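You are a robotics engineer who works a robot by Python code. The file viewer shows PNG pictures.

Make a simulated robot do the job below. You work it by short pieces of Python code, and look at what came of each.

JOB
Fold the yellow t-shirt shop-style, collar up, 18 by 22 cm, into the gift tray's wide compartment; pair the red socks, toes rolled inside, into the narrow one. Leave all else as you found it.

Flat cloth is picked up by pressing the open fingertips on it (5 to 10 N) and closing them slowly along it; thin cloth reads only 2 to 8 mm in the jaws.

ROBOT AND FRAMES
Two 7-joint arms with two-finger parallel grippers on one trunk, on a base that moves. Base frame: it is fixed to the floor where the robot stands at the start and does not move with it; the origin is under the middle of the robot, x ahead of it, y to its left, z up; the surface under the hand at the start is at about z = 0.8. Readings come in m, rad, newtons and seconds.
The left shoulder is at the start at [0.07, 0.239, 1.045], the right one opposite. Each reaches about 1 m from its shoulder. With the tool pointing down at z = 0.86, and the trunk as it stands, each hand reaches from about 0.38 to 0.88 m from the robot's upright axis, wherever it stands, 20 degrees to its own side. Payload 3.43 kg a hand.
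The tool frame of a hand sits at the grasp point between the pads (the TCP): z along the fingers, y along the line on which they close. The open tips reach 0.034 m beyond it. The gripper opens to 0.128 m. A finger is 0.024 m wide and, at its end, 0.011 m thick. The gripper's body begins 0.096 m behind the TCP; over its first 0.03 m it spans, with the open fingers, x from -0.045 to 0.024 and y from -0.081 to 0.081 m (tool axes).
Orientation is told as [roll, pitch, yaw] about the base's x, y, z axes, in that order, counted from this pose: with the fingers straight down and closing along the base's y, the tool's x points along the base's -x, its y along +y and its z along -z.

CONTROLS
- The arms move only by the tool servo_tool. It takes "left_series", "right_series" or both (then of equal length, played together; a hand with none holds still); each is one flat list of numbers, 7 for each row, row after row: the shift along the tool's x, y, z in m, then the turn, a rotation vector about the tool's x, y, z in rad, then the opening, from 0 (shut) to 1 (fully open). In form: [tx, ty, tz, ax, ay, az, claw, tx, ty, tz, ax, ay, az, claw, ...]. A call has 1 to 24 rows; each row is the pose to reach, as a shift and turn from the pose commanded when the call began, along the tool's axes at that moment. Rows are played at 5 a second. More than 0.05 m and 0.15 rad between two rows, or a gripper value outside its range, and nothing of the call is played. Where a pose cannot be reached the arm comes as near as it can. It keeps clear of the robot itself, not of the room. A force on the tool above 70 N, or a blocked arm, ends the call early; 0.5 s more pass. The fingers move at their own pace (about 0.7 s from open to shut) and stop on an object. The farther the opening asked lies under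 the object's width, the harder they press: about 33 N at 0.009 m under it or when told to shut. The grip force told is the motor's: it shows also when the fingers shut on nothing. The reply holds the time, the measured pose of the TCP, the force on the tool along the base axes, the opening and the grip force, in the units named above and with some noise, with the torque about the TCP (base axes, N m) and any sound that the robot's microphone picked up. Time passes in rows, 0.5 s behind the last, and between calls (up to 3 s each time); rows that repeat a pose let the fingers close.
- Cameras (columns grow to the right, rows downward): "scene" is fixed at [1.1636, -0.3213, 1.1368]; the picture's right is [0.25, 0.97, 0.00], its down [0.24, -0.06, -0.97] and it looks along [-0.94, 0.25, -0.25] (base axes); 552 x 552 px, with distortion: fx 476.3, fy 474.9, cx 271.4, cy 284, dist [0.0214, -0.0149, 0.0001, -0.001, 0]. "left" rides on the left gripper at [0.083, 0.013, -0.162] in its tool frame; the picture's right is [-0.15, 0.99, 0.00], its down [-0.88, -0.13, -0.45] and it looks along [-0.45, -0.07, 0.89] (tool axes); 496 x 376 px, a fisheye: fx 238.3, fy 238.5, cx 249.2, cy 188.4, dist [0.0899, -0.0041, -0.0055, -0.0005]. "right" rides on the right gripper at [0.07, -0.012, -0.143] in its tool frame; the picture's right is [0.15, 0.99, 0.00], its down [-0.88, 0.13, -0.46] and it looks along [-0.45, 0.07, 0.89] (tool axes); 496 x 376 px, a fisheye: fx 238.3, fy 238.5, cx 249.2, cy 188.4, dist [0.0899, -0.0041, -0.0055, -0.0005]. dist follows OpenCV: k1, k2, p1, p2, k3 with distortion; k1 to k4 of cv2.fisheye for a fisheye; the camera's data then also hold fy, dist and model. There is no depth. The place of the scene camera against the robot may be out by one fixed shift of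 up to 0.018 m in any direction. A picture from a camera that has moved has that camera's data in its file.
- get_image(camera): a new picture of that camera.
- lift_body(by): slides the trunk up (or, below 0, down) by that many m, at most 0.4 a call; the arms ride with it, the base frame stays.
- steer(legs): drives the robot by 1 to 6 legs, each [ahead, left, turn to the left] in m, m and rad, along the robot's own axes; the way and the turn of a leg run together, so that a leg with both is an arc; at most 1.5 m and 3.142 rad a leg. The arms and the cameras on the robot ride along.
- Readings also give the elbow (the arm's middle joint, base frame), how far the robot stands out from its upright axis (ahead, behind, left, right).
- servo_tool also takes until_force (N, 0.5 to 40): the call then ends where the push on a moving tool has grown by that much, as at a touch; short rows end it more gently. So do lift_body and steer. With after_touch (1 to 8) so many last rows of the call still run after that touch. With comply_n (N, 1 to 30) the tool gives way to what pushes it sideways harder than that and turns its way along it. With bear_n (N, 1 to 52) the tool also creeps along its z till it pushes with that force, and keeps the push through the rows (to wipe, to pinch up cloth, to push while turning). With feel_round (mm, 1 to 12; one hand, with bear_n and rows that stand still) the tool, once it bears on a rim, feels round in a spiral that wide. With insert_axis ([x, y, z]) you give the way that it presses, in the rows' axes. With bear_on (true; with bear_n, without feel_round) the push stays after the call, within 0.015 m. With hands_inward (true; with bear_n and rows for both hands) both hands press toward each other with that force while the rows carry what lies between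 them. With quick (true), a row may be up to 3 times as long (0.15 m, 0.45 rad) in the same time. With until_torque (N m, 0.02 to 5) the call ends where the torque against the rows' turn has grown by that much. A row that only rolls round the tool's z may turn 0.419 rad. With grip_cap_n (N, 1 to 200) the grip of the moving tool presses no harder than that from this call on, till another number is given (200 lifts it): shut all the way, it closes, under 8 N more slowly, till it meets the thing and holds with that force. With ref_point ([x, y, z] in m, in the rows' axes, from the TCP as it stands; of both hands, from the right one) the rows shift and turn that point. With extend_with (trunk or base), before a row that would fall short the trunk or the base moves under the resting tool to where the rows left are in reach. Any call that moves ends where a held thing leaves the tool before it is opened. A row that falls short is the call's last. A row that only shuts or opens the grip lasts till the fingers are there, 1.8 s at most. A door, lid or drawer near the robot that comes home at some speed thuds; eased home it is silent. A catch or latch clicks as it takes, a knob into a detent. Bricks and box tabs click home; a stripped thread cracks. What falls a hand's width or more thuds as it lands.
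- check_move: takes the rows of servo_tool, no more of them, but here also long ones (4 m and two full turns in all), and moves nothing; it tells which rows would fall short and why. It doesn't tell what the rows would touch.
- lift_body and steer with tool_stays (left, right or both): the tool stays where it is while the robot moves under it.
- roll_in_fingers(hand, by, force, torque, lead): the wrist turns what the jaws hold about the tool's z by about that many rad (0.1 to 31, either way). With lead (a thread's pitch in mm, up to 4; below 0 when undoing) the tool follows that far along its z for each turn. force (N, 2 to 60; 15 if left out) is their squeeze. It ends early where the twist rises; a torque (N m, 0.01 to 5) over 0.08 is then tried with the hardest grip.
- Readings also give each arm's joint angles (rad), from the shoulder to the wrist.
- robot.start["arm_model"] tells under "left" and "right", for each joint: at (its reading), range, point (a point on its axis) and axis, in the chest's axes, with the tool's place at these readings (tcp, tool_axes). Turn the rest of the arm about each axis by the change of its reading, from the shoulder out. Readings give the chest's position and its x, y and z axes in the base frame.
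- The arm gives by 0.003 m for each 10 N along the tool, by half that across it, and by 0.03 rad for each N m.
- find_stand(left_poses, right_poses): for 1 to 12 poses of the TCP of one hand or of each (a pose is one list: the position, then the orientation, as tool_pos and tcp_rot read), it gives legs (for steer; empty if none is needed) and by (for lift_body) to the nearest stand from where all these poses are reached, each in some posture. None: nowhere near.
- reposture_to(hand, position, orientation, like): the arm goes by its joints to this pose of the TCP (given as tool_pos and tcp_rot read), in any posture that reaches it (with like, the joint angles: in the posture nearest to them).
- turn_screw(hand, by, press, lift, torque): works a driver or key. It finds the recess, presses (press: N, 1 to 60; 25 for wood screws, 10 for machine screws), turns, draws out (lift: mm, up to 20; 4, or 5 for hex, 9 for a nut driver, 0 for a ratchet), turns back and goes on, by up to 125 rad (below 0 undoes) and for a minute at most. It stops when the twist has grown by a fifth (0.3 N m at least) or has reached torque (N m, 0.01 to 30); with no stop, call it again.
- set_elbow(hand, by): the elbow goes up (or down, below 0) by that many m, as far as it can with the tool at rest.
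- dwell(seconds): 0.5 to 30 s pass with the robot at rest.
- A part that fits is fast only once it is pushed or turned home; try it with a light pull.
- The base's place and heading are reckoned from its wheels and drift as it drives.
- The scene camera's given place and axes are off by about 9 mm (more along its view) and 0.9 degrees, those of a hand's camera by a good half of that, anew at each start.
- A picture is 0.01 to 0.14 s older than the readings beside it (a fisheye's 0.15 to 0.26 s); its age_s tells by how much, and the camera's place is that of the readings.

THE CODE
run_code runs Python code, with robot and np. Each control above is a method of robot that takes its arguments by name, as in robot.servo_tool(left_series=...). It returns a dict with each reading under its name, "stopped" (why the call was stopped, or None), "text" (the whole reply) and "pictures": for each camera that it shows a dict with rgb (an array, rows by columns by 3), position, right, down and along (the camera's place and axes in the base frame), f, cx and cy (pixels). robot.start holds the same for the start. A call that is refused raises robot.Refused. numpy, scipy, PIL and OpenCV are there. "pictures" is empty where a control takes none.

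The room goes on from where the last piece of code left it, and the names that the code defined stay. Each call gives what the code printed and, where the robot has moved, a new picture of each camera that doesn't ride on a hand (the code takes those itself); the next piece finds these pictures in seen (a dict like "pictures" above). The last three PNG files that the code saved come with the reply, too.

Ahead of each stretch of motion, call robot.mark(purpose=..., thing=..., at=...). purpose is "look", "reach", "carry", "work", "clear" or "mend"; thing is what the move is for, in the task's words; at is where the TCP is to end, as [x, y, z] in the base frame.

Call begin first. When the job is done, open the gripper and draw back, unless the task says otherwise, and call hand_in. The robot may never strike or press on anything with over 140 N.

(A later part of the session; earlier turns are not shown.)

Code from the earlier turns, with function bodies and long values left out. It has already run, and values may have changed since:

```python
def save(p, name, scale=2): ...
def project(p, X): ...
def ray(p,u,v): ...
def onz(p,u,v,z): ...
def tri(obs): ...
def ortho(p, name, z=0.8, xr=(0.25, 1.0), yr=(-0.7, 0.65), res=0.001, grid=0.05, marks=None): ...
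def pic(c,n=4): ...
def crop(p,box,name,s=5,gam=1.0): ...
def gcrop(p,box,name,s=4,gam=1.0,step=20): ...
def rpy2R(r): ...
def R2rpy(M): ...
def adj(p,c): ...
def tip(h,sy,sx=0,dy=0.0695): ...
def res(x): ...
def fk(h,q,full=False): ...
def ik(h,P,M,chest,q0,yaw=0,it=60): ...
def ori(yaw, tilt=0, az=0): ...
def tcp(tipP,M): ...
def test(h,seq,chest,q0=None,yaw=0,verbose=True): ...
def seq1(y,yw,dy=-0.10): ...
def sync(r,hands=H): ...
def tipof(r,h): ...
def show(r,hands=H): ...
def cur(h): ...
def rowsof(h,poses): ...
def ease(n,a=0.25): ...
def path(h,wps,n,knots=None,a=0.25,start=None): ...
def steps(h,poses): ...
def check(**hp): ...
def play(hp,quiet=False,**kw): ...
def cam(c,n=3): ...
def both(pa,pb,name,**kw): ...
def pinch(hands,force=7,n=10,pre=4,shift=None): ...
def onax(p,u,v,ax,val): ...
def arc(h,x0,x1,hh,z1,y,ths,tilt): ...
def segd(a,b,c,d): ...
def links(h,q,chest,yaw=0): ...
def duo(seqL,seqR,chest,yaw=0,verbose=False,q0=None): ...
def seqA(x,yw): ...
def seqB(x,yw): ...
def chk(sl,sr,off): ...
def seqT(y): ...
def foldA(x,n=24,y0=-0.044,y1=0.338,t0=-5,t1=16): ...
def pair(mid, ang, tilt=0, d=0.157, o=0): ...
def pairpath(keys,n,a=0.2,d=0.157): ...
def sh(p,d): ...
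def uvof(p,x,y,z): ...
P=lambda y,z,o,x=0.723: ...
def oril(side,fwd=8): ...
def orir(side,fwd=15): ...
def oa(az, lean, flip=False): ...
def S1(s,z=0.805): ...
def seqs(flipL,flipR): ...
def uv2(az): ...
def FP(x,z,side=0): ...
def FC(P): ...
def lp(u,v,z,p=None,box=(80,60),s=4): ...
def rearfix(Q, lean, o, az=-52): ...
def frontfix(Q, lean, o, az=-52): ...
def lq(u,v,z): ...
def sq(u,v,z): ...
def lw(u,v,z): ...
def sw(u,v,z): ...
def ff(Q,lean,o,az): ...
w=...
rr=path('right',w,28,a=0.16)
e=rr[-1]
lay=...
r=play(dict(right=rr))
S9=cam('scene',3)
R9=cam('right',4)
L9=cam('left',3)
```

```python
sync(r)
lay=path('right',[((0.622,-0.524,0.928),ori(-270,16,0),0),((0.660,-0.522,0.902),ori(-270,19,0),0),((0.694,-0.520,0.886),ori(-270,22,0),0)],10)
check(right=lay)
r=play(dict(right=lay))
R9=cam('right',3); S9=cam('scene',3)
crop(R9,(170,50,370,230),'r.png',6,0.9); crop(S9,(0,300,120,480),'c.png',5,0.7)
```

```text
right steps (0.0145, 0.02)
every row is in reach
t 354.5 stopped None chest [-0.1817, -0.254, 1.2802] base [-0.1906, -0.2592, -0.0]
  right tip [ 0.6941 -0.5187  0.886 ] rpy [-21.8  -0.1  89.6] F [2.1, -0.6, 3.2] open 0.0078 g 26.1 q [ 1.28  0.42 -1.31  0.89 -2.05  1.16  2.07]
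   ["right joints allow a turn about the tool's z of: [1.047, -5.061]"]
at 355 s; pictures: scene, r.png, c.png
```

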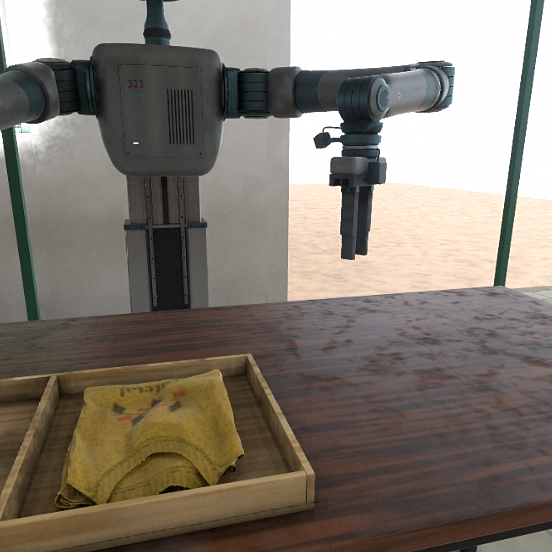

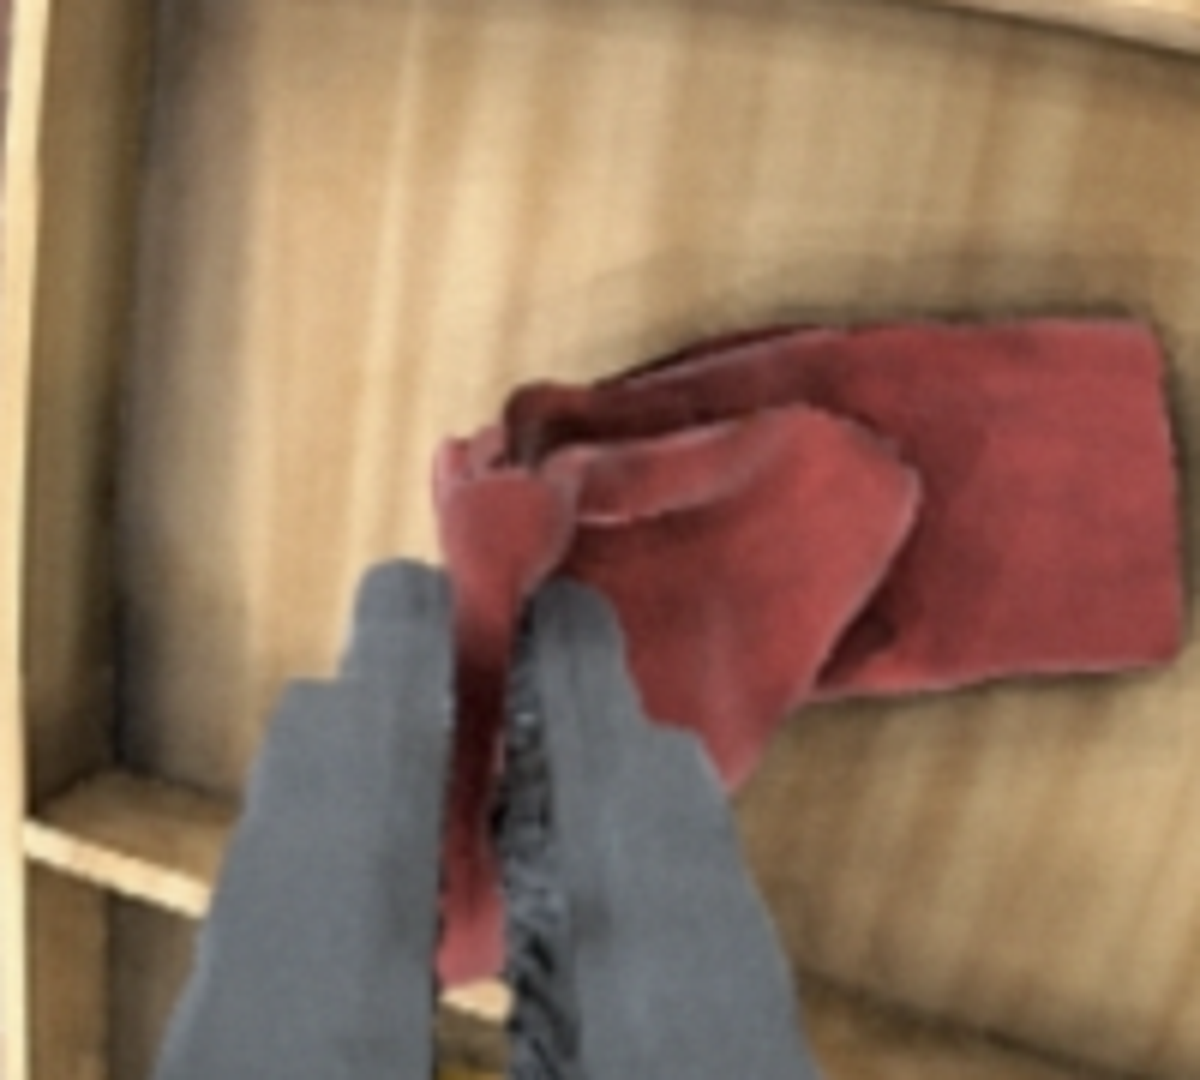

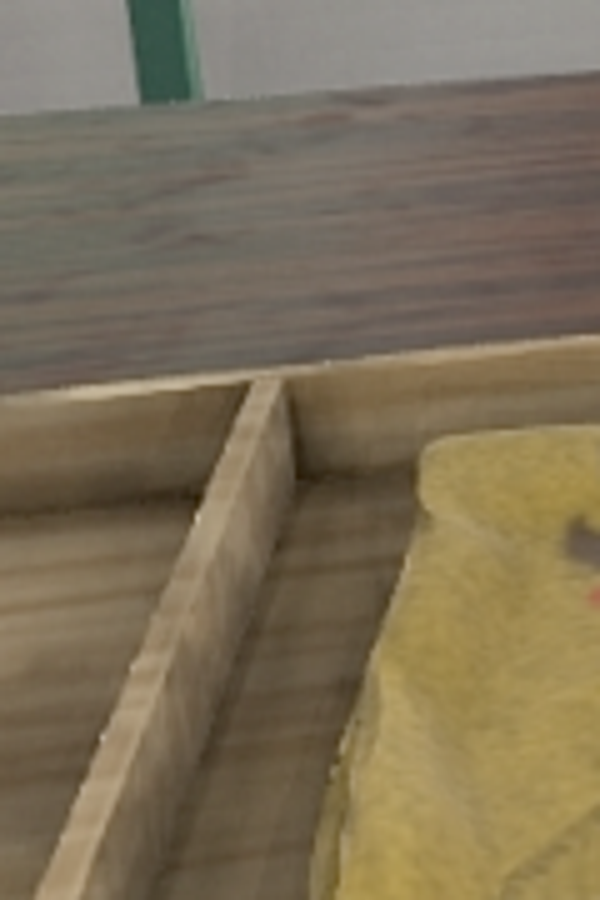

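```python
def rw(u,v,z): return np.round(onz(R9,170+u/6,50+v/6,z),4)
print('cuff',rw(1148,322,0.82),rw(1178,660,0.82),'edges',rw(830,328,0.823),rw(820,698,0.823))
for z in (0.83,0.845,0.86,0.875): print(z,'front',rw(918,485,z),rw(735,790,z),rw(800,405,z))
ortho(R9,'o.png',z=0.82,xr=(0.52,0.82),yr=(-0.64,-0.42),res=0.0003,grid=0.02)
```

```text
cuff [ 0.6194 -0.5781  0.82  ] [ 0.6005 -0.5295  0.82  ] edges [ 0.6654 -0.5664  0.823 ] [ 0.6539 -0.5082  0.823 ]
0.83 front [ 0.6467 -0.5472  0.83  ] [ 0.6632 -0.4913  0.83  ] [ 0.6666 -0.5548  0.83  ]
0.845 front [ 0.6461 -0.5498  0.845 ] [ 0.6615 -0.4977  0.845 ] [ 0.6646 -0.5569  0.845 ]
0.86 front [ 0.6456 -0.5524  0.86  ] [ 0.6598 -0.5042  0.86  ] [ 0.6627 -0.5589  0.86  ]
0.875 front [ 0.645 -0.555  0.875] [ 0.6581 -0.5106  0.875 ] [ 0.6608 -0.561   0.875 ]
at 355 s; pictures: o.png
```

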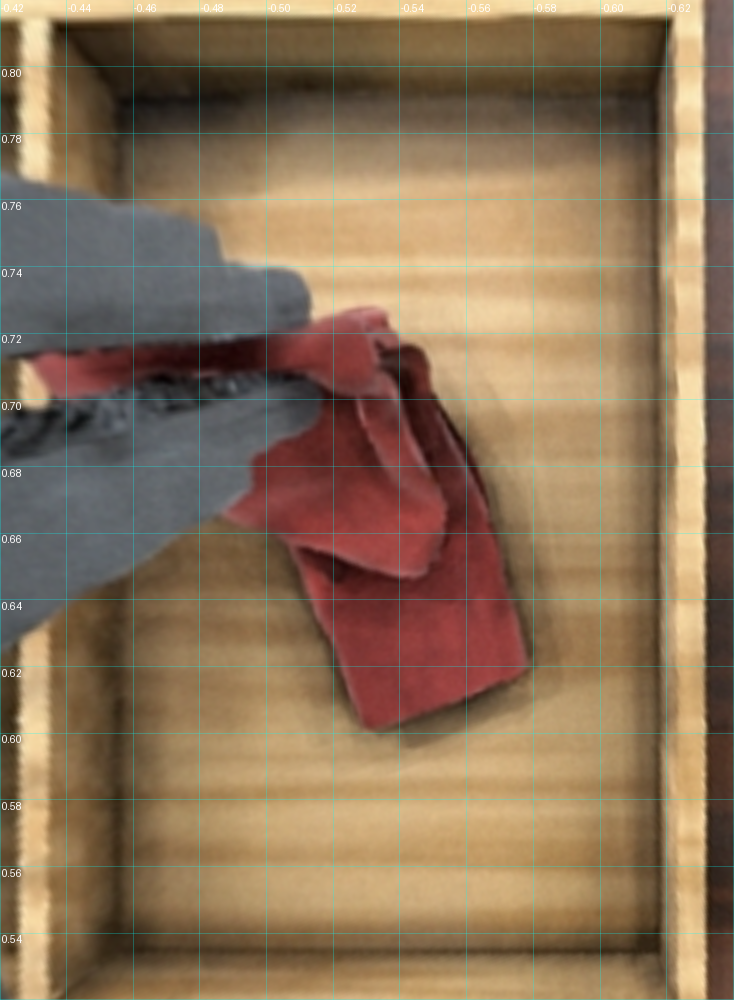

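```python
sync(r)
lay=path('right',[((0.712,-0.522,0.880),oa(-200,24),0)],6)
check(right=lay)
r=play(dict(right=lay))
R9=cam('right',3)
crop(R9,(170,50,400,230),'r.png',5,0.9)
ortho(R9,'o.png',z=0.82,xr=(0.52,0.82),yr=(-0.64,-0.42),res=0.0003,grid=0.02)
```

```text
right steps (0.0038, 0.07)
every row is in reach
t 356.3 stopped None chest [-0.1817, -0.2539, 1.2802] base [-0.1906, -0.2592, -0.0]
  right tip [ 0.7127 -0.5221  0.8799] rpy [-24.4   0.   70.3] F [1.3, -0.3, 3.1] open 0.0078 g 25.9 q [ 1.29  0.32 -1.34  0.76 -2.18  1.18  2.42]
   ["right joints allow a turn about the tool's z of: [0.698, -5.411]"]
at 356 s; pictures: scene, r.png, o.png
```

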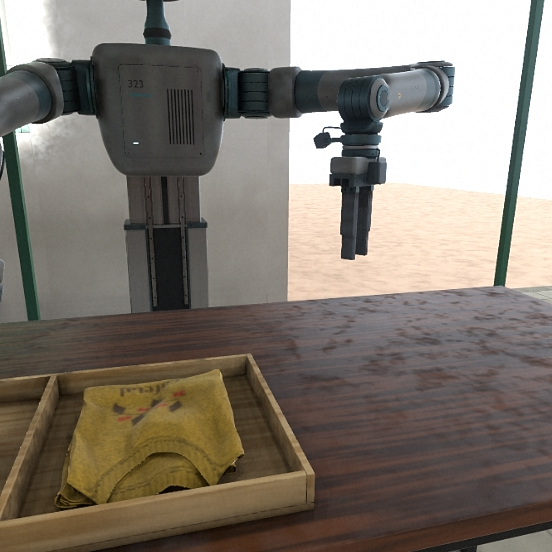

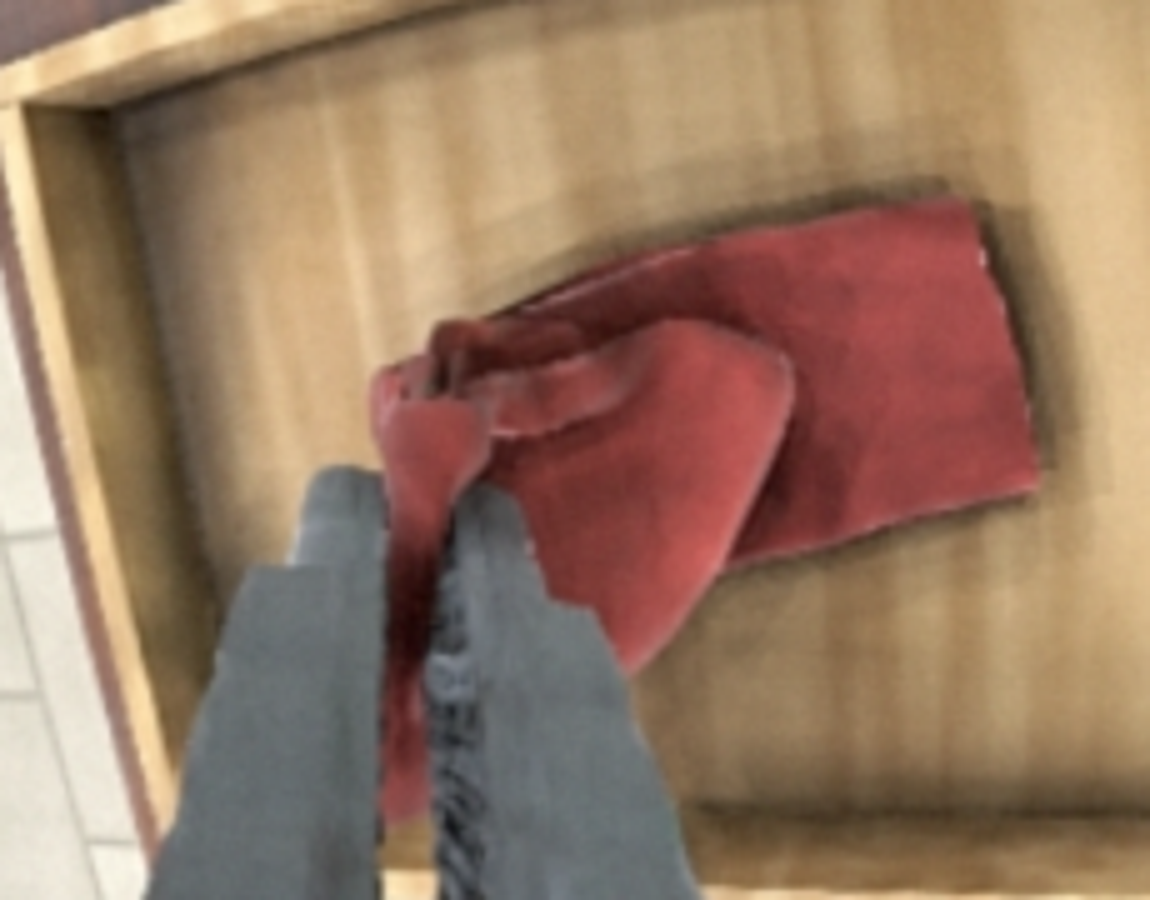

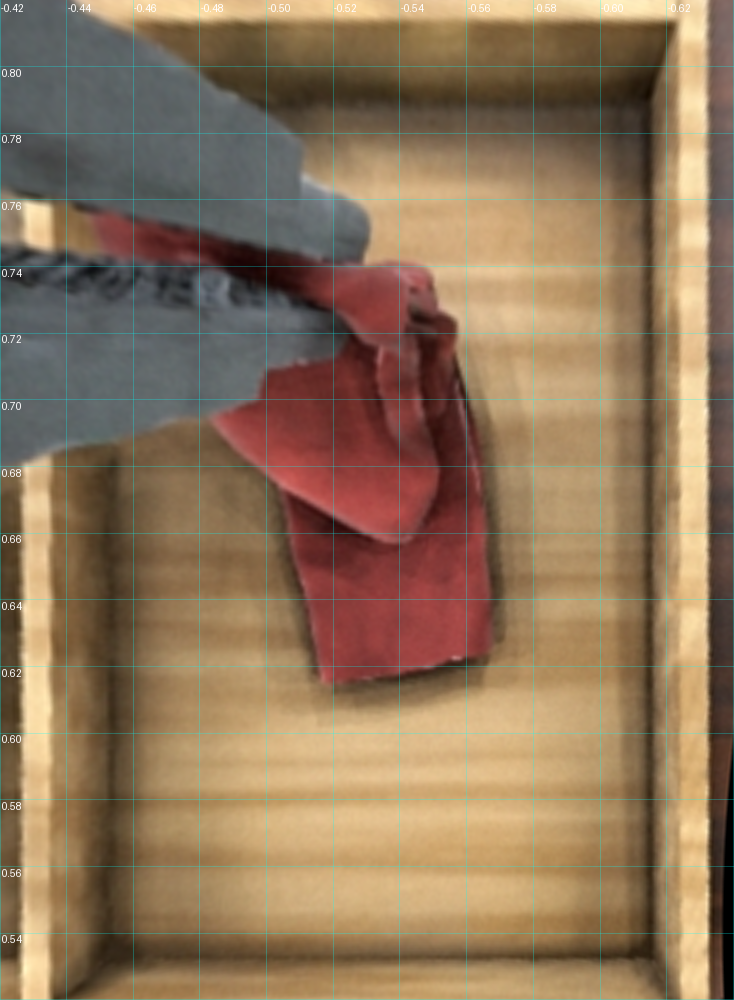

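```python
sync(r)
robot.mark(purpose='work',thing='red socks',at=np.round(tcp((0.615,-0.54,0.84),oa(-165,40)),3).tolist())
lay=path('right',[((0.685,-0.528,0.888),oa(-189,32),0),((0.652,-0.534,0.884),oa(-176,40),0)],8)
check(right=lay)
r=play(dict(right=lay))
R9=cam('right',3)
crop(R9,(170,50,400,230),'r.png',5,0.9)
ortho(R9,'o.png',z=0.82,xr=(0.52,0.82),yr=(-0.64,-0.42),res=0.0003,grid=0.02)
```

```text
right steps (0.0111, 0.076)
every row is in reach
t 358.4 stopped None chest [-0.1824, -0.2547, 1.2793] base [-0.1906, -0.2592, -0.0]
  right tip [ 0.6508 -0.5337  0.8845] rpy [-40.   -0.3  93.8] F [2.6, 0.0, 4.1] open 0.0078 g 26.3 q [ 1.16  0.7  -1.4   1.44 -2.39  0.92  2.45]
   ["right joints allow a turn about the tool's z of: [1.222, -6.283]"]
at 358 s; pictures: scene, r.png, o.png
```

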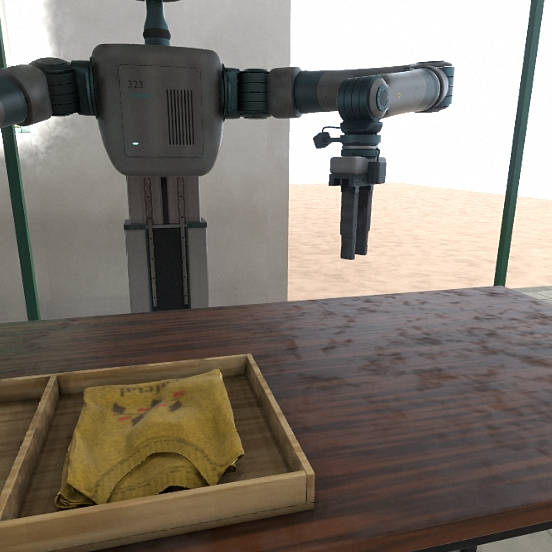

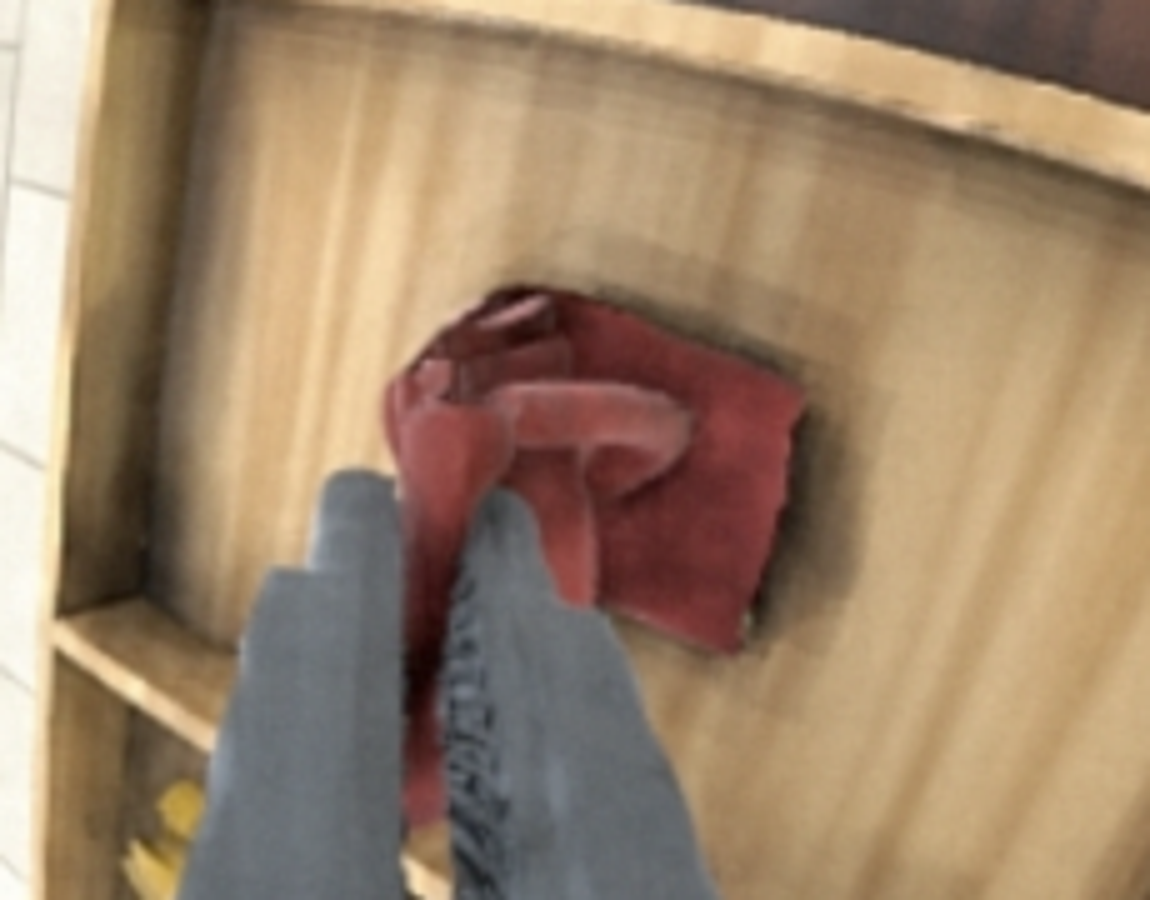

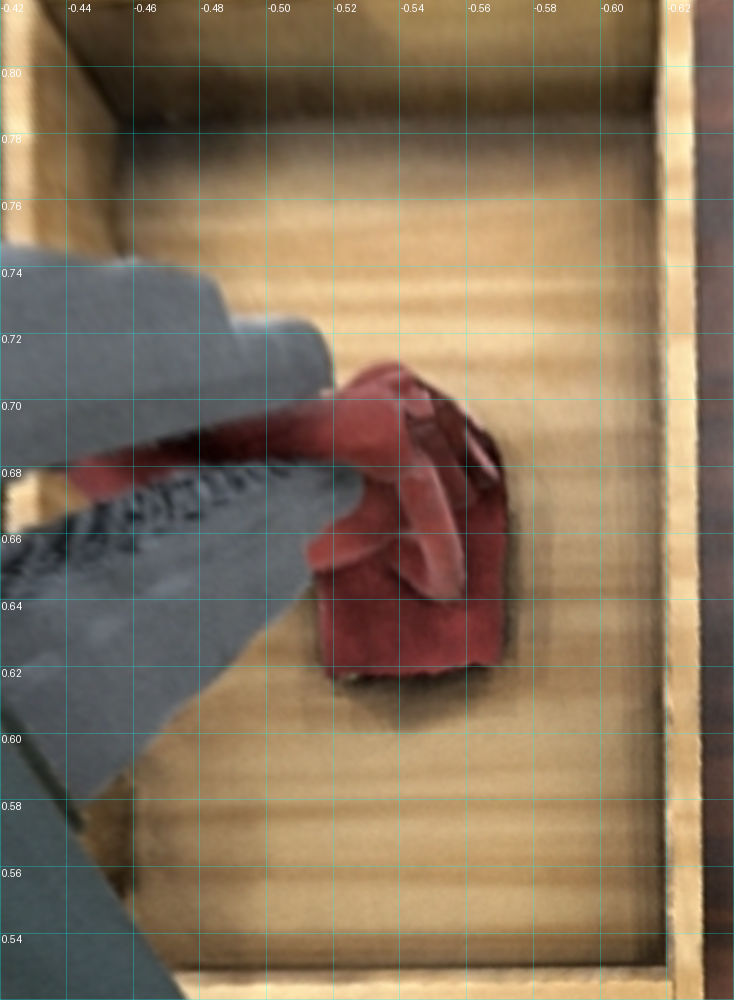

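```python
sync(r)
lay=path('right',[((0.660,-0.535,0.882),oa(-174,54),0),((0.658,-0.537,0.868),oa(-172,57),0),((0.642,-0.539,0.856),oa(-170,56),0),((0.622,-0.542,0.843),oa(-169,54),0)],13)
check(right=lay)
def body(p):
    T,M,o=p; pts=[T+M@np.array([x,y,z]) for x in (-0.045,0.024) for y in (-0.081,0.081) for z in (-0.13,-0.16)]; pts=np.array(pts); return np.round(pts[pts[:,2].argmin()],3)
print([body(p).tolist() for p in lay[::3]])
```

```text
right steps (0.0138, 0.043)
every row is in reach
[[0.508, -0.568, 0.93], [0.511, -0.571, 0.914], [0.511, -0.575, 0.892], [0.483, -0.521, 0.861], [0.463, -0.527, 0.854]]
at 358 s; pictures: scene
```

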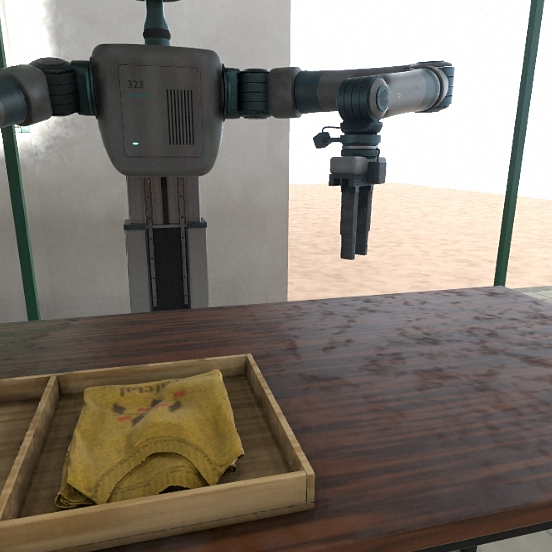

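```python
r=play(dict(right=lay))
R9=cam('right',3)
crop(R9,(170,50,400,230),'r.png',5,0.9)
ortho(R9,'o.png',z=0.83,xr=(0.52,0.82),yr=(-0.64,-0.42),res=0.0003,grid=0.02)
```

```text
t 361.5 stopped None chest [-0.1827, -0.2548, 1.2795] base [-0.1906, -0.2592, -0.0]
  right tip [ 0.6221 -0.543   0.8431] rpy [-53.9   0.3 101.1] F [3.0, 0.7, 4.0] open 0.0076 g 25.4 q [ 0.83  0.78 -1.15  1.55 -2.76  0.66  2.46]
   ["right joints allow a turn about the tool's z of: [1.92, -5.76]"]
at 362 s; pictures: scene, r.png, o.png
```

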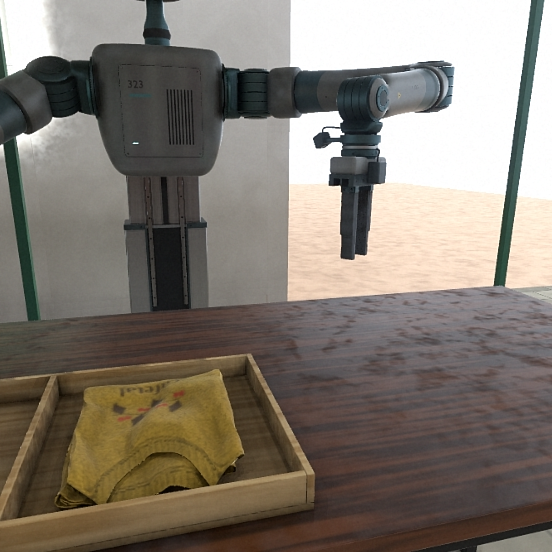

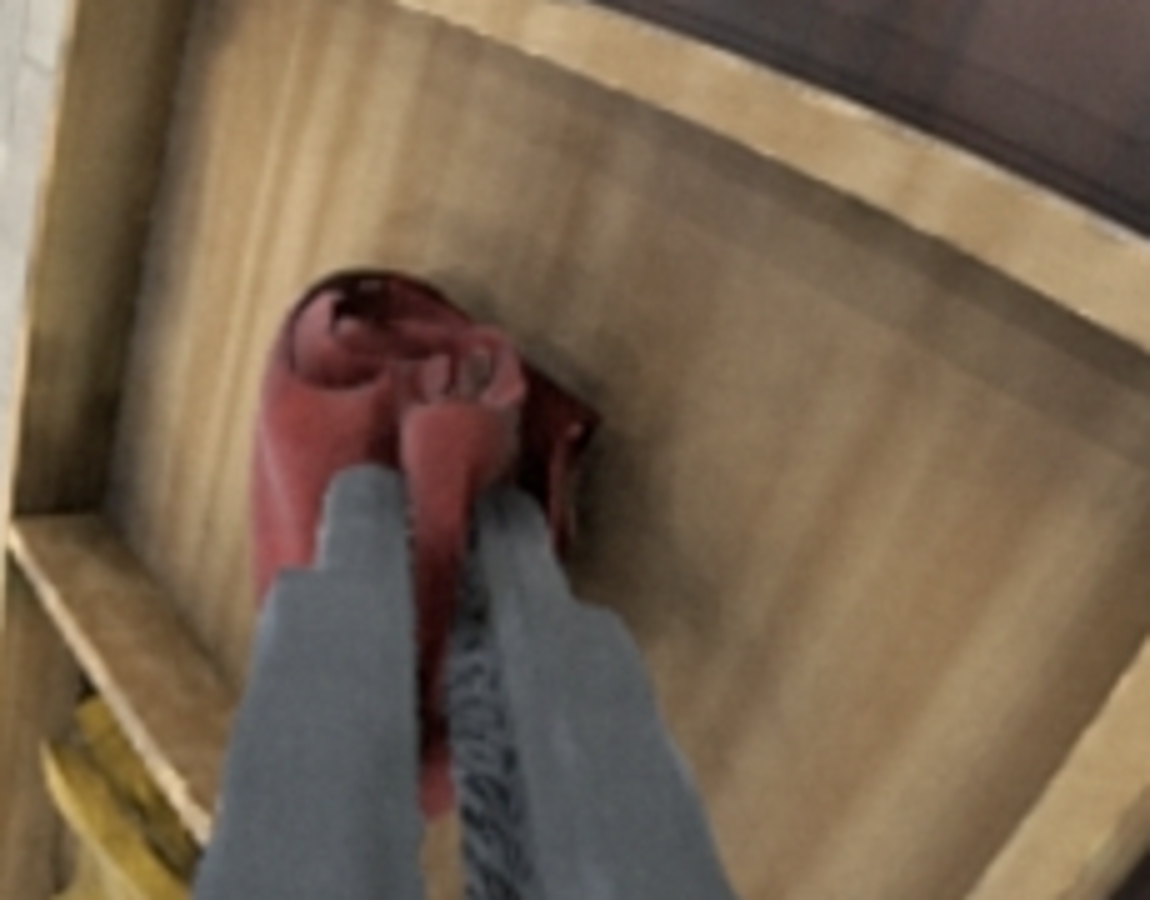

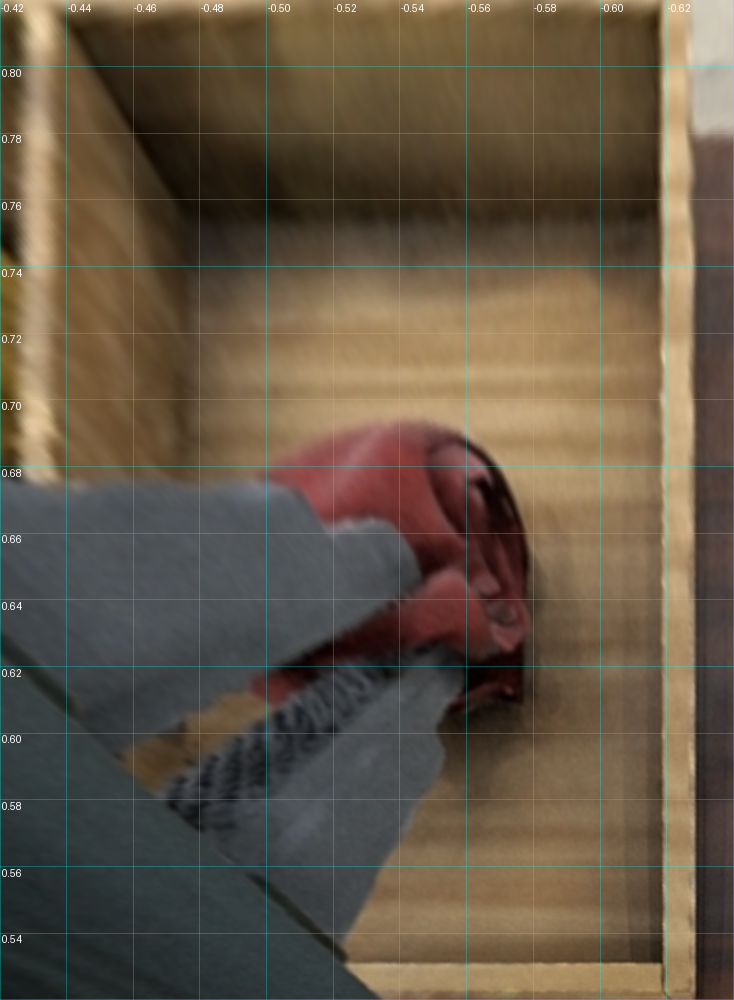

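```python
sync(r)
T,M,o=cur('right'); n2=uv2(-169); zt=M[:,2]; y=M[:,1]*np.sign(M[:,1]@n2)
T2=T+n2*0.008+[0,0,-0.005]
rr=[(T+(T2-T)*f_,M,0) for f_ in (0.4,0.8,1.0)]
Qf=T2+y*0.004
rr+=[ff(Qf,54,0.008+0.005*i,-169) for i in (1,2,3)]
e=rr[-1]
rr+=path('right',[(e[0]-zt*0.042,oa(-169,52),0.026),(e[0]-zt*0.055+[0,0,0.035],oa(-172,42),0.035),((0.585,-0.505,0.965),oa(-180,12),0.05)],18,start=e,knots=[0,0.34,0.55,1])
robot.mark(purpose='clear',thing='red socks',at=np.round(tcp(*rr[-1][:2]),3).tolist())
check(right=rr); print(min(body(p)[2] for p in rr))
r=play(dict(right=rr))
R9=cam('right',4); S9=cam('scene',3)
save(R9,'r0.png',2)
crop(R9,(170,60,330,190),'r.png',7,0.9)
ortho(R9,'o.png',z=0.835,xr=(0.52,0.82),yr=(-0.64,-0.42),res=0.0003,grid=0.02)
```

```text
right steps (0.0174, 0.082)
every row is in reach
0.849
t 367.2 stopped None chest [-0.1821, -0.2544, 1.2792] base [-0.1906, -0.2592, -0.0]
  right tip [ 0.5849 -0.5047  0.9657] rpy [-12.   -0.2  90.1] F [2.7, -1.5, 3.7] open 0.0498 g 0.0 q [ 1.3   0.57 -1.2   1.34 -1.98  1.56  2.27]
   ["right joints allow a turn about the tool's z of: [1.222, -5.236]"]
at 367 s; pictures: scene, r0.png, r.png, o.png
```

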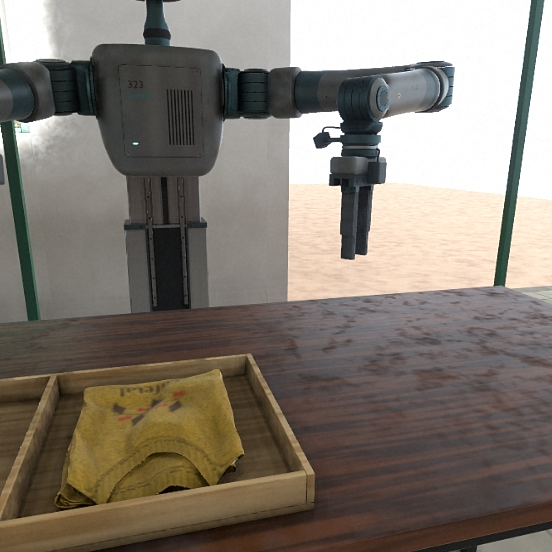

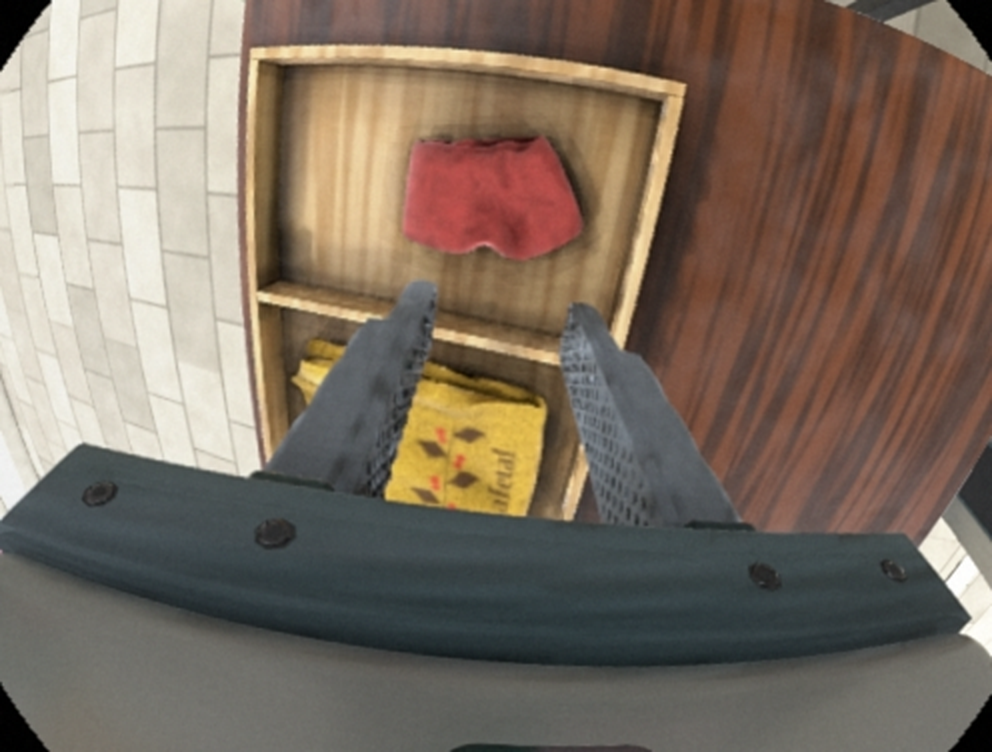

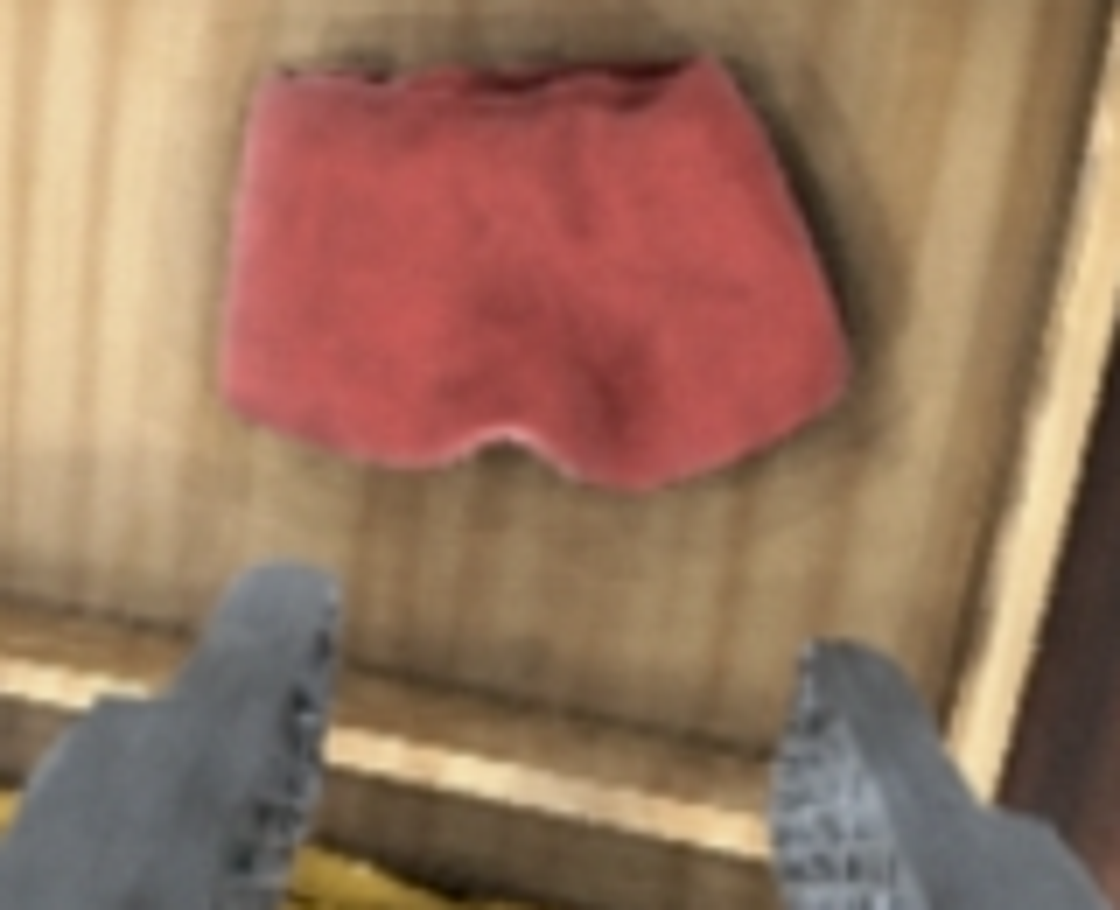

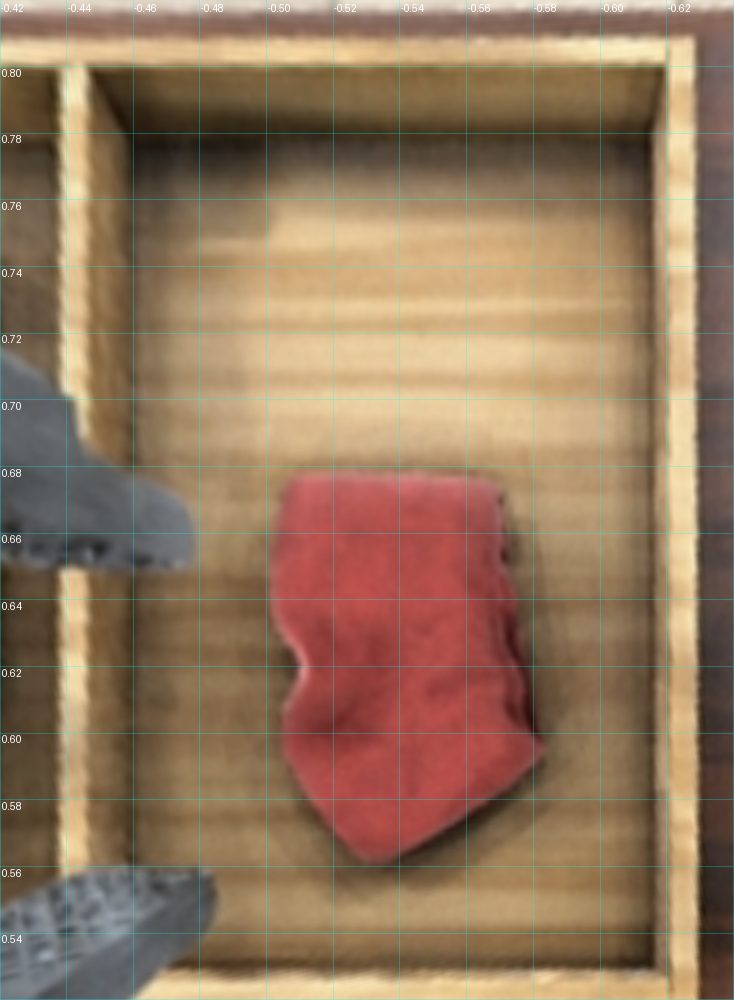

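```python
sync(r); Rtop=R9
Qf=np.array([0.556,-0.533,0.8125])
robot.mark(purpose='work',thing='red socks',at=np.round(tcp(*ff(Qf+[0.048,0,0.002],18,0.078,-180)[:2]),3).tolist())
rr=path('right',[ff(Qf+[0,0,0.052],8,0.128,-180)],8)
check(right=rr)
r=play(dict(right=rr))
R9=cam('right',4)
crop(R9,(140,40,380,220),'r.png',5,0.9)
both(Rtop,R9,'o.png',z=0.83,xr=(0.50,0.72),yr=(-0.64,-0.44),res=0.0004,grid=0.02)
```

```text
right steps (0.0157, 0.011)
every row is in reach
t 369.3 stopped None chest [-0.1818, -0.2543, 1.2792] base [-0.1906, -0.2592, -0.0]
  right tip [ 0.6198 -0.5326  0.8726] rpy [-7.7 -0.2 90.2] F [2.7, -0.8, 3.8] open 0.1277 g 0.2 q [ 1.24  0.46 -1.22  0.96 -1.98  1.43  2.03]
   ["right joints allow a turn about the tool's z of: [1.047, -5.061]"]
at 369 s; pictures: scene, r.png, o.png
```

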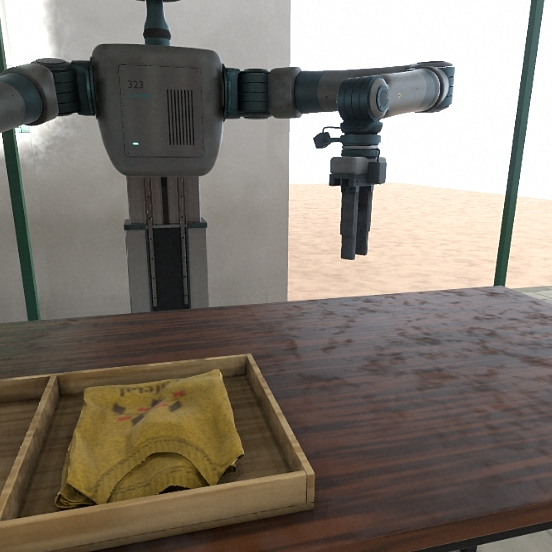

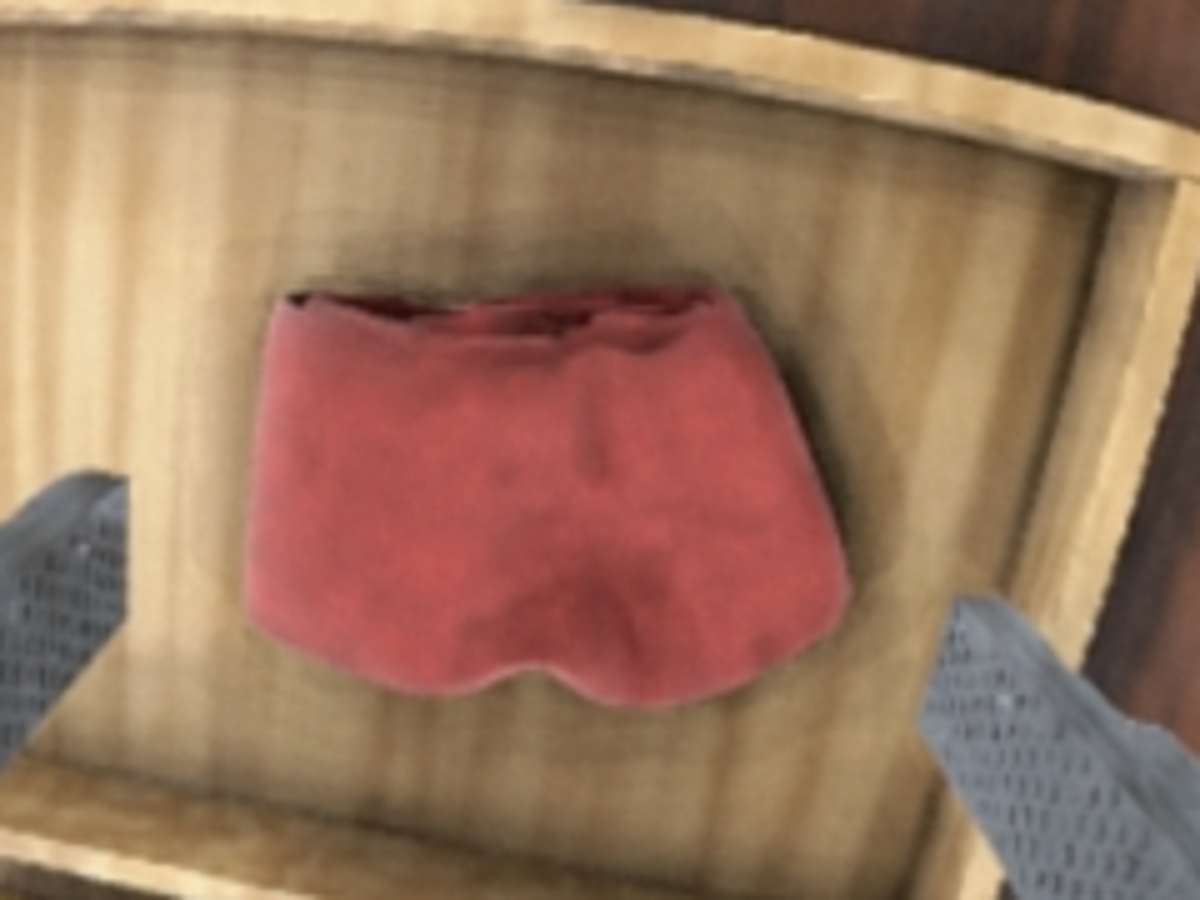

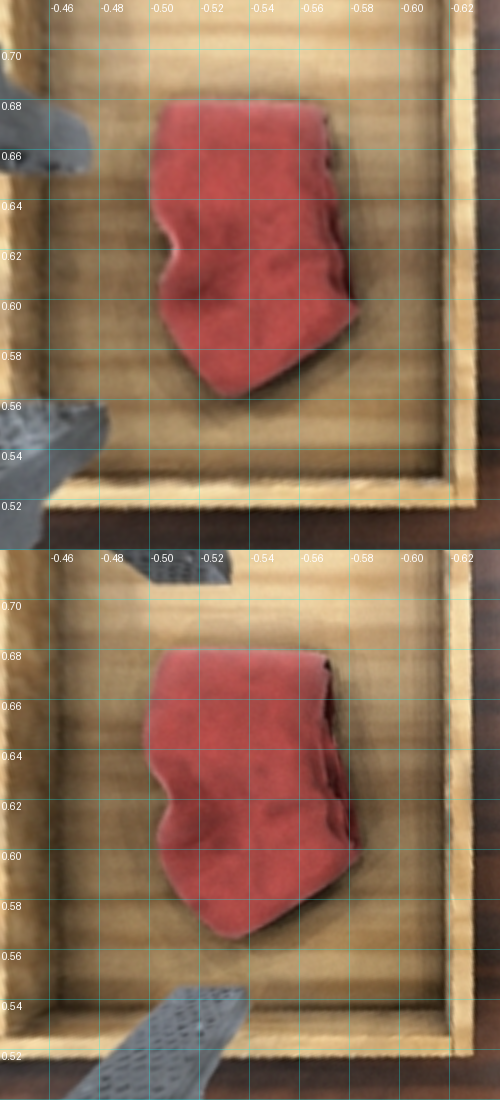

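```python
sync(r)
Qf=np.array([0.557,-0.534,0.8115])
rr=path('right',[ff(Qf,7,0.128,-180)],6)
s_=np.clip(ease(12,0.2),0,1)
for s in s_:
    le=7+11*s; xf=0.557+0.052*s; o=min(0.128,(0.684-0.006*s-xf)/np.cos(np.radians(le)))
    rr.append(ff((xf,-0.534,0.8102+0.011*np.sin(np.radians(le))),le,o,-180))
rr+=[rr[-1]]
check(right=rr)
r=play(dict(right=rr))
R9=cam('right',4)
crop(R9,(140,40,380,220),'r.png',5,0.9)
ortho(R9,'o.png',z=0.835,xr=(0.50,0.74),yr=(-0.64,-0.44),res=0.0003,grid=0.02)
```

```text
right steps (0.0108, 0.019)
every row is in reach
t 373.8 stopped None chest [-0.182, -0.2543, 1.2792] base [-0.1906, -0.2592, -0.0]
  right tip [ 0.644 -0.535  0.825] rpy [-18.1   0.2  89.7] F [2.7, -0.2, 4.0] open 0.0724 g 0.1 q [ 1.15  0.48 -1.24  1.02 -2.12  1.2   2.11]
   ["right joints allow a turn about the tool's z of: [1.047, -5.061]"]
at 374 s; pictures: scene, r.png, o.png
```

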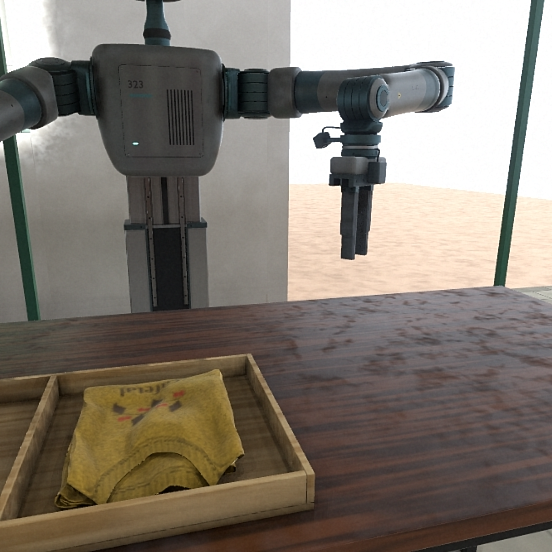

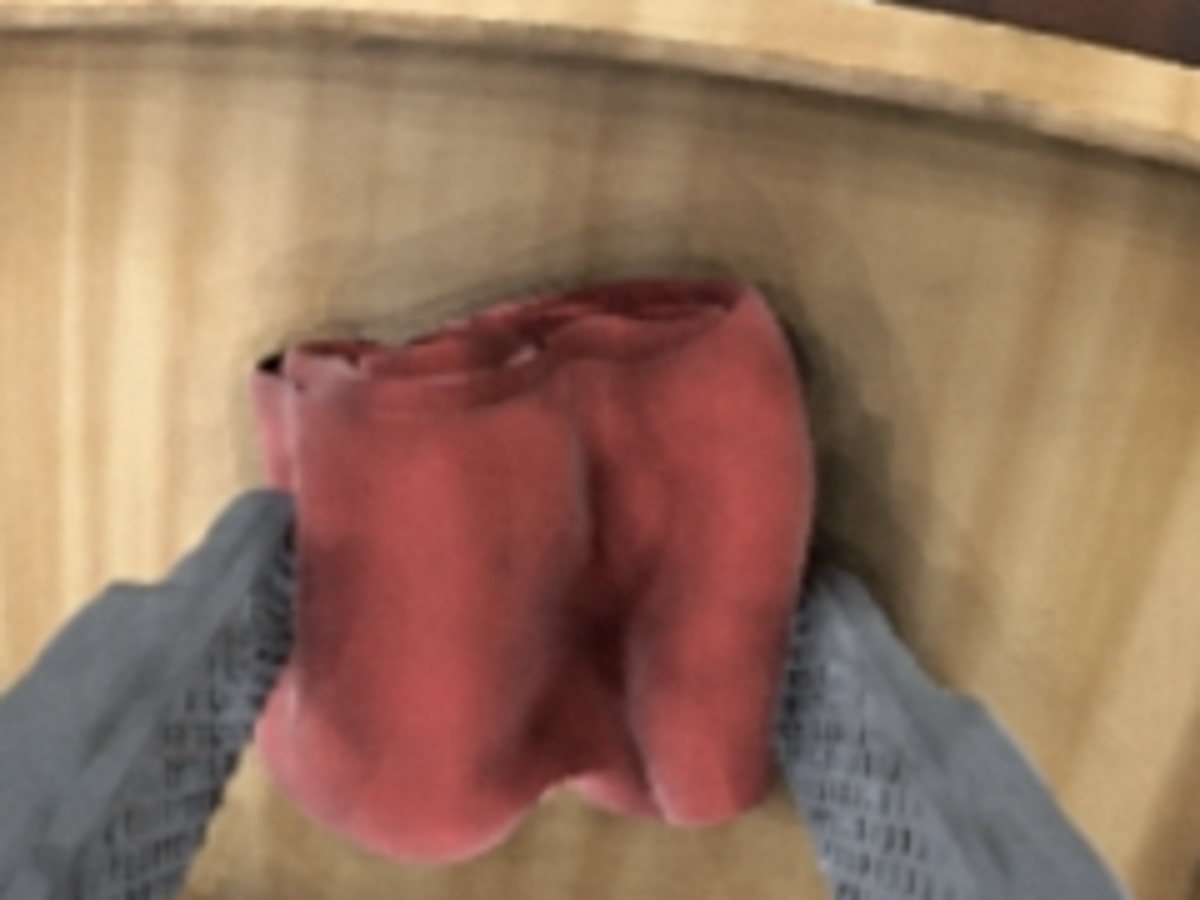

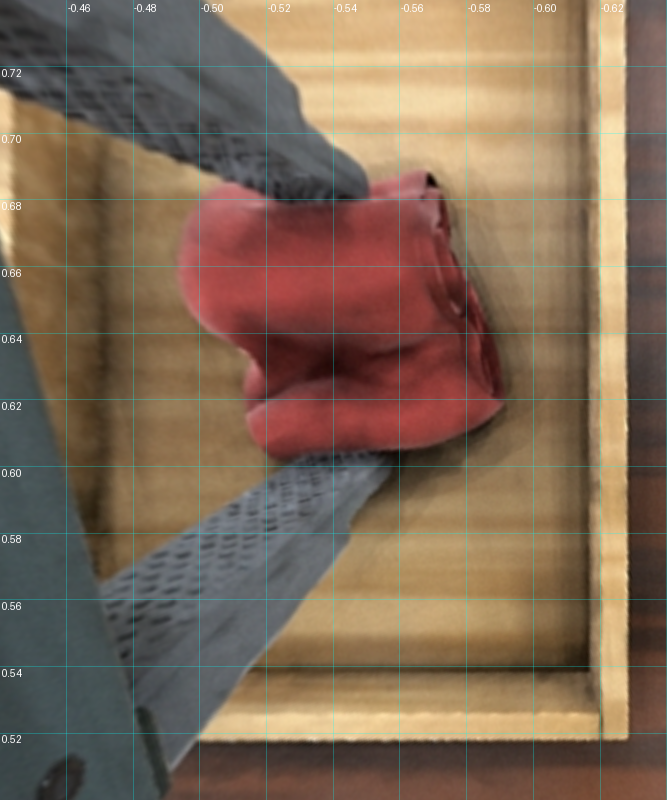

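```python
sync(r)
T,M,o=cur('right'); zt=M[:,2]
rr=[(T+np.array([-0.006,0,0.005])*f_,M,0.072+0.034*f_) for f_ in (0.12,0.3,0.5,0.7,0.88,1.0)]
e=rr[-1]
rr+=path('right',[(e[0]+[-0.012,0,0.055],oa(-180,16),0.115),((0.59,-0.50,0.975),oa(-180,12),0.11)],12,start=e)
robot.mark(purpose='clear',thing='red socks',at=np.round(tcp(*rr[-1][:2]),3).tolist())
check(right=rr)
r=play(dict(right=rr))
R9=cam('right',4); S9=cam('scene',3)
save(R9,'r0.png',2)
crop(R9,(170,60,330,190),'r.png',7,0.9)
ortho(R9,'o.png',z=0.835,xr=(0.50,0.82),yr=(-0.64,-0.14),res=0.0005,grid=0.02)
```

```text
right steps (0.0167, 0.011)
every row is in reach
t 378.0 stopped None chest [-0.1821, -0.2543, 1.2805] base [-0.1906, -0.2592, -0.0]
  right tip [ 0.589  -0.4996  0.9751] rpy [-12.2   0.   90.1] F [2.9, -0.8, 3.3] open 0.1104 g 0.1 q [ 1.32  0.56 -1.21  1.33 -1.97  1.56  2.27]
   ["right joints allow a turn about the tool's z of: [1.222, -5.236]"]
at 378 s; pictures: scene, r0.png, r.png, o.png
```

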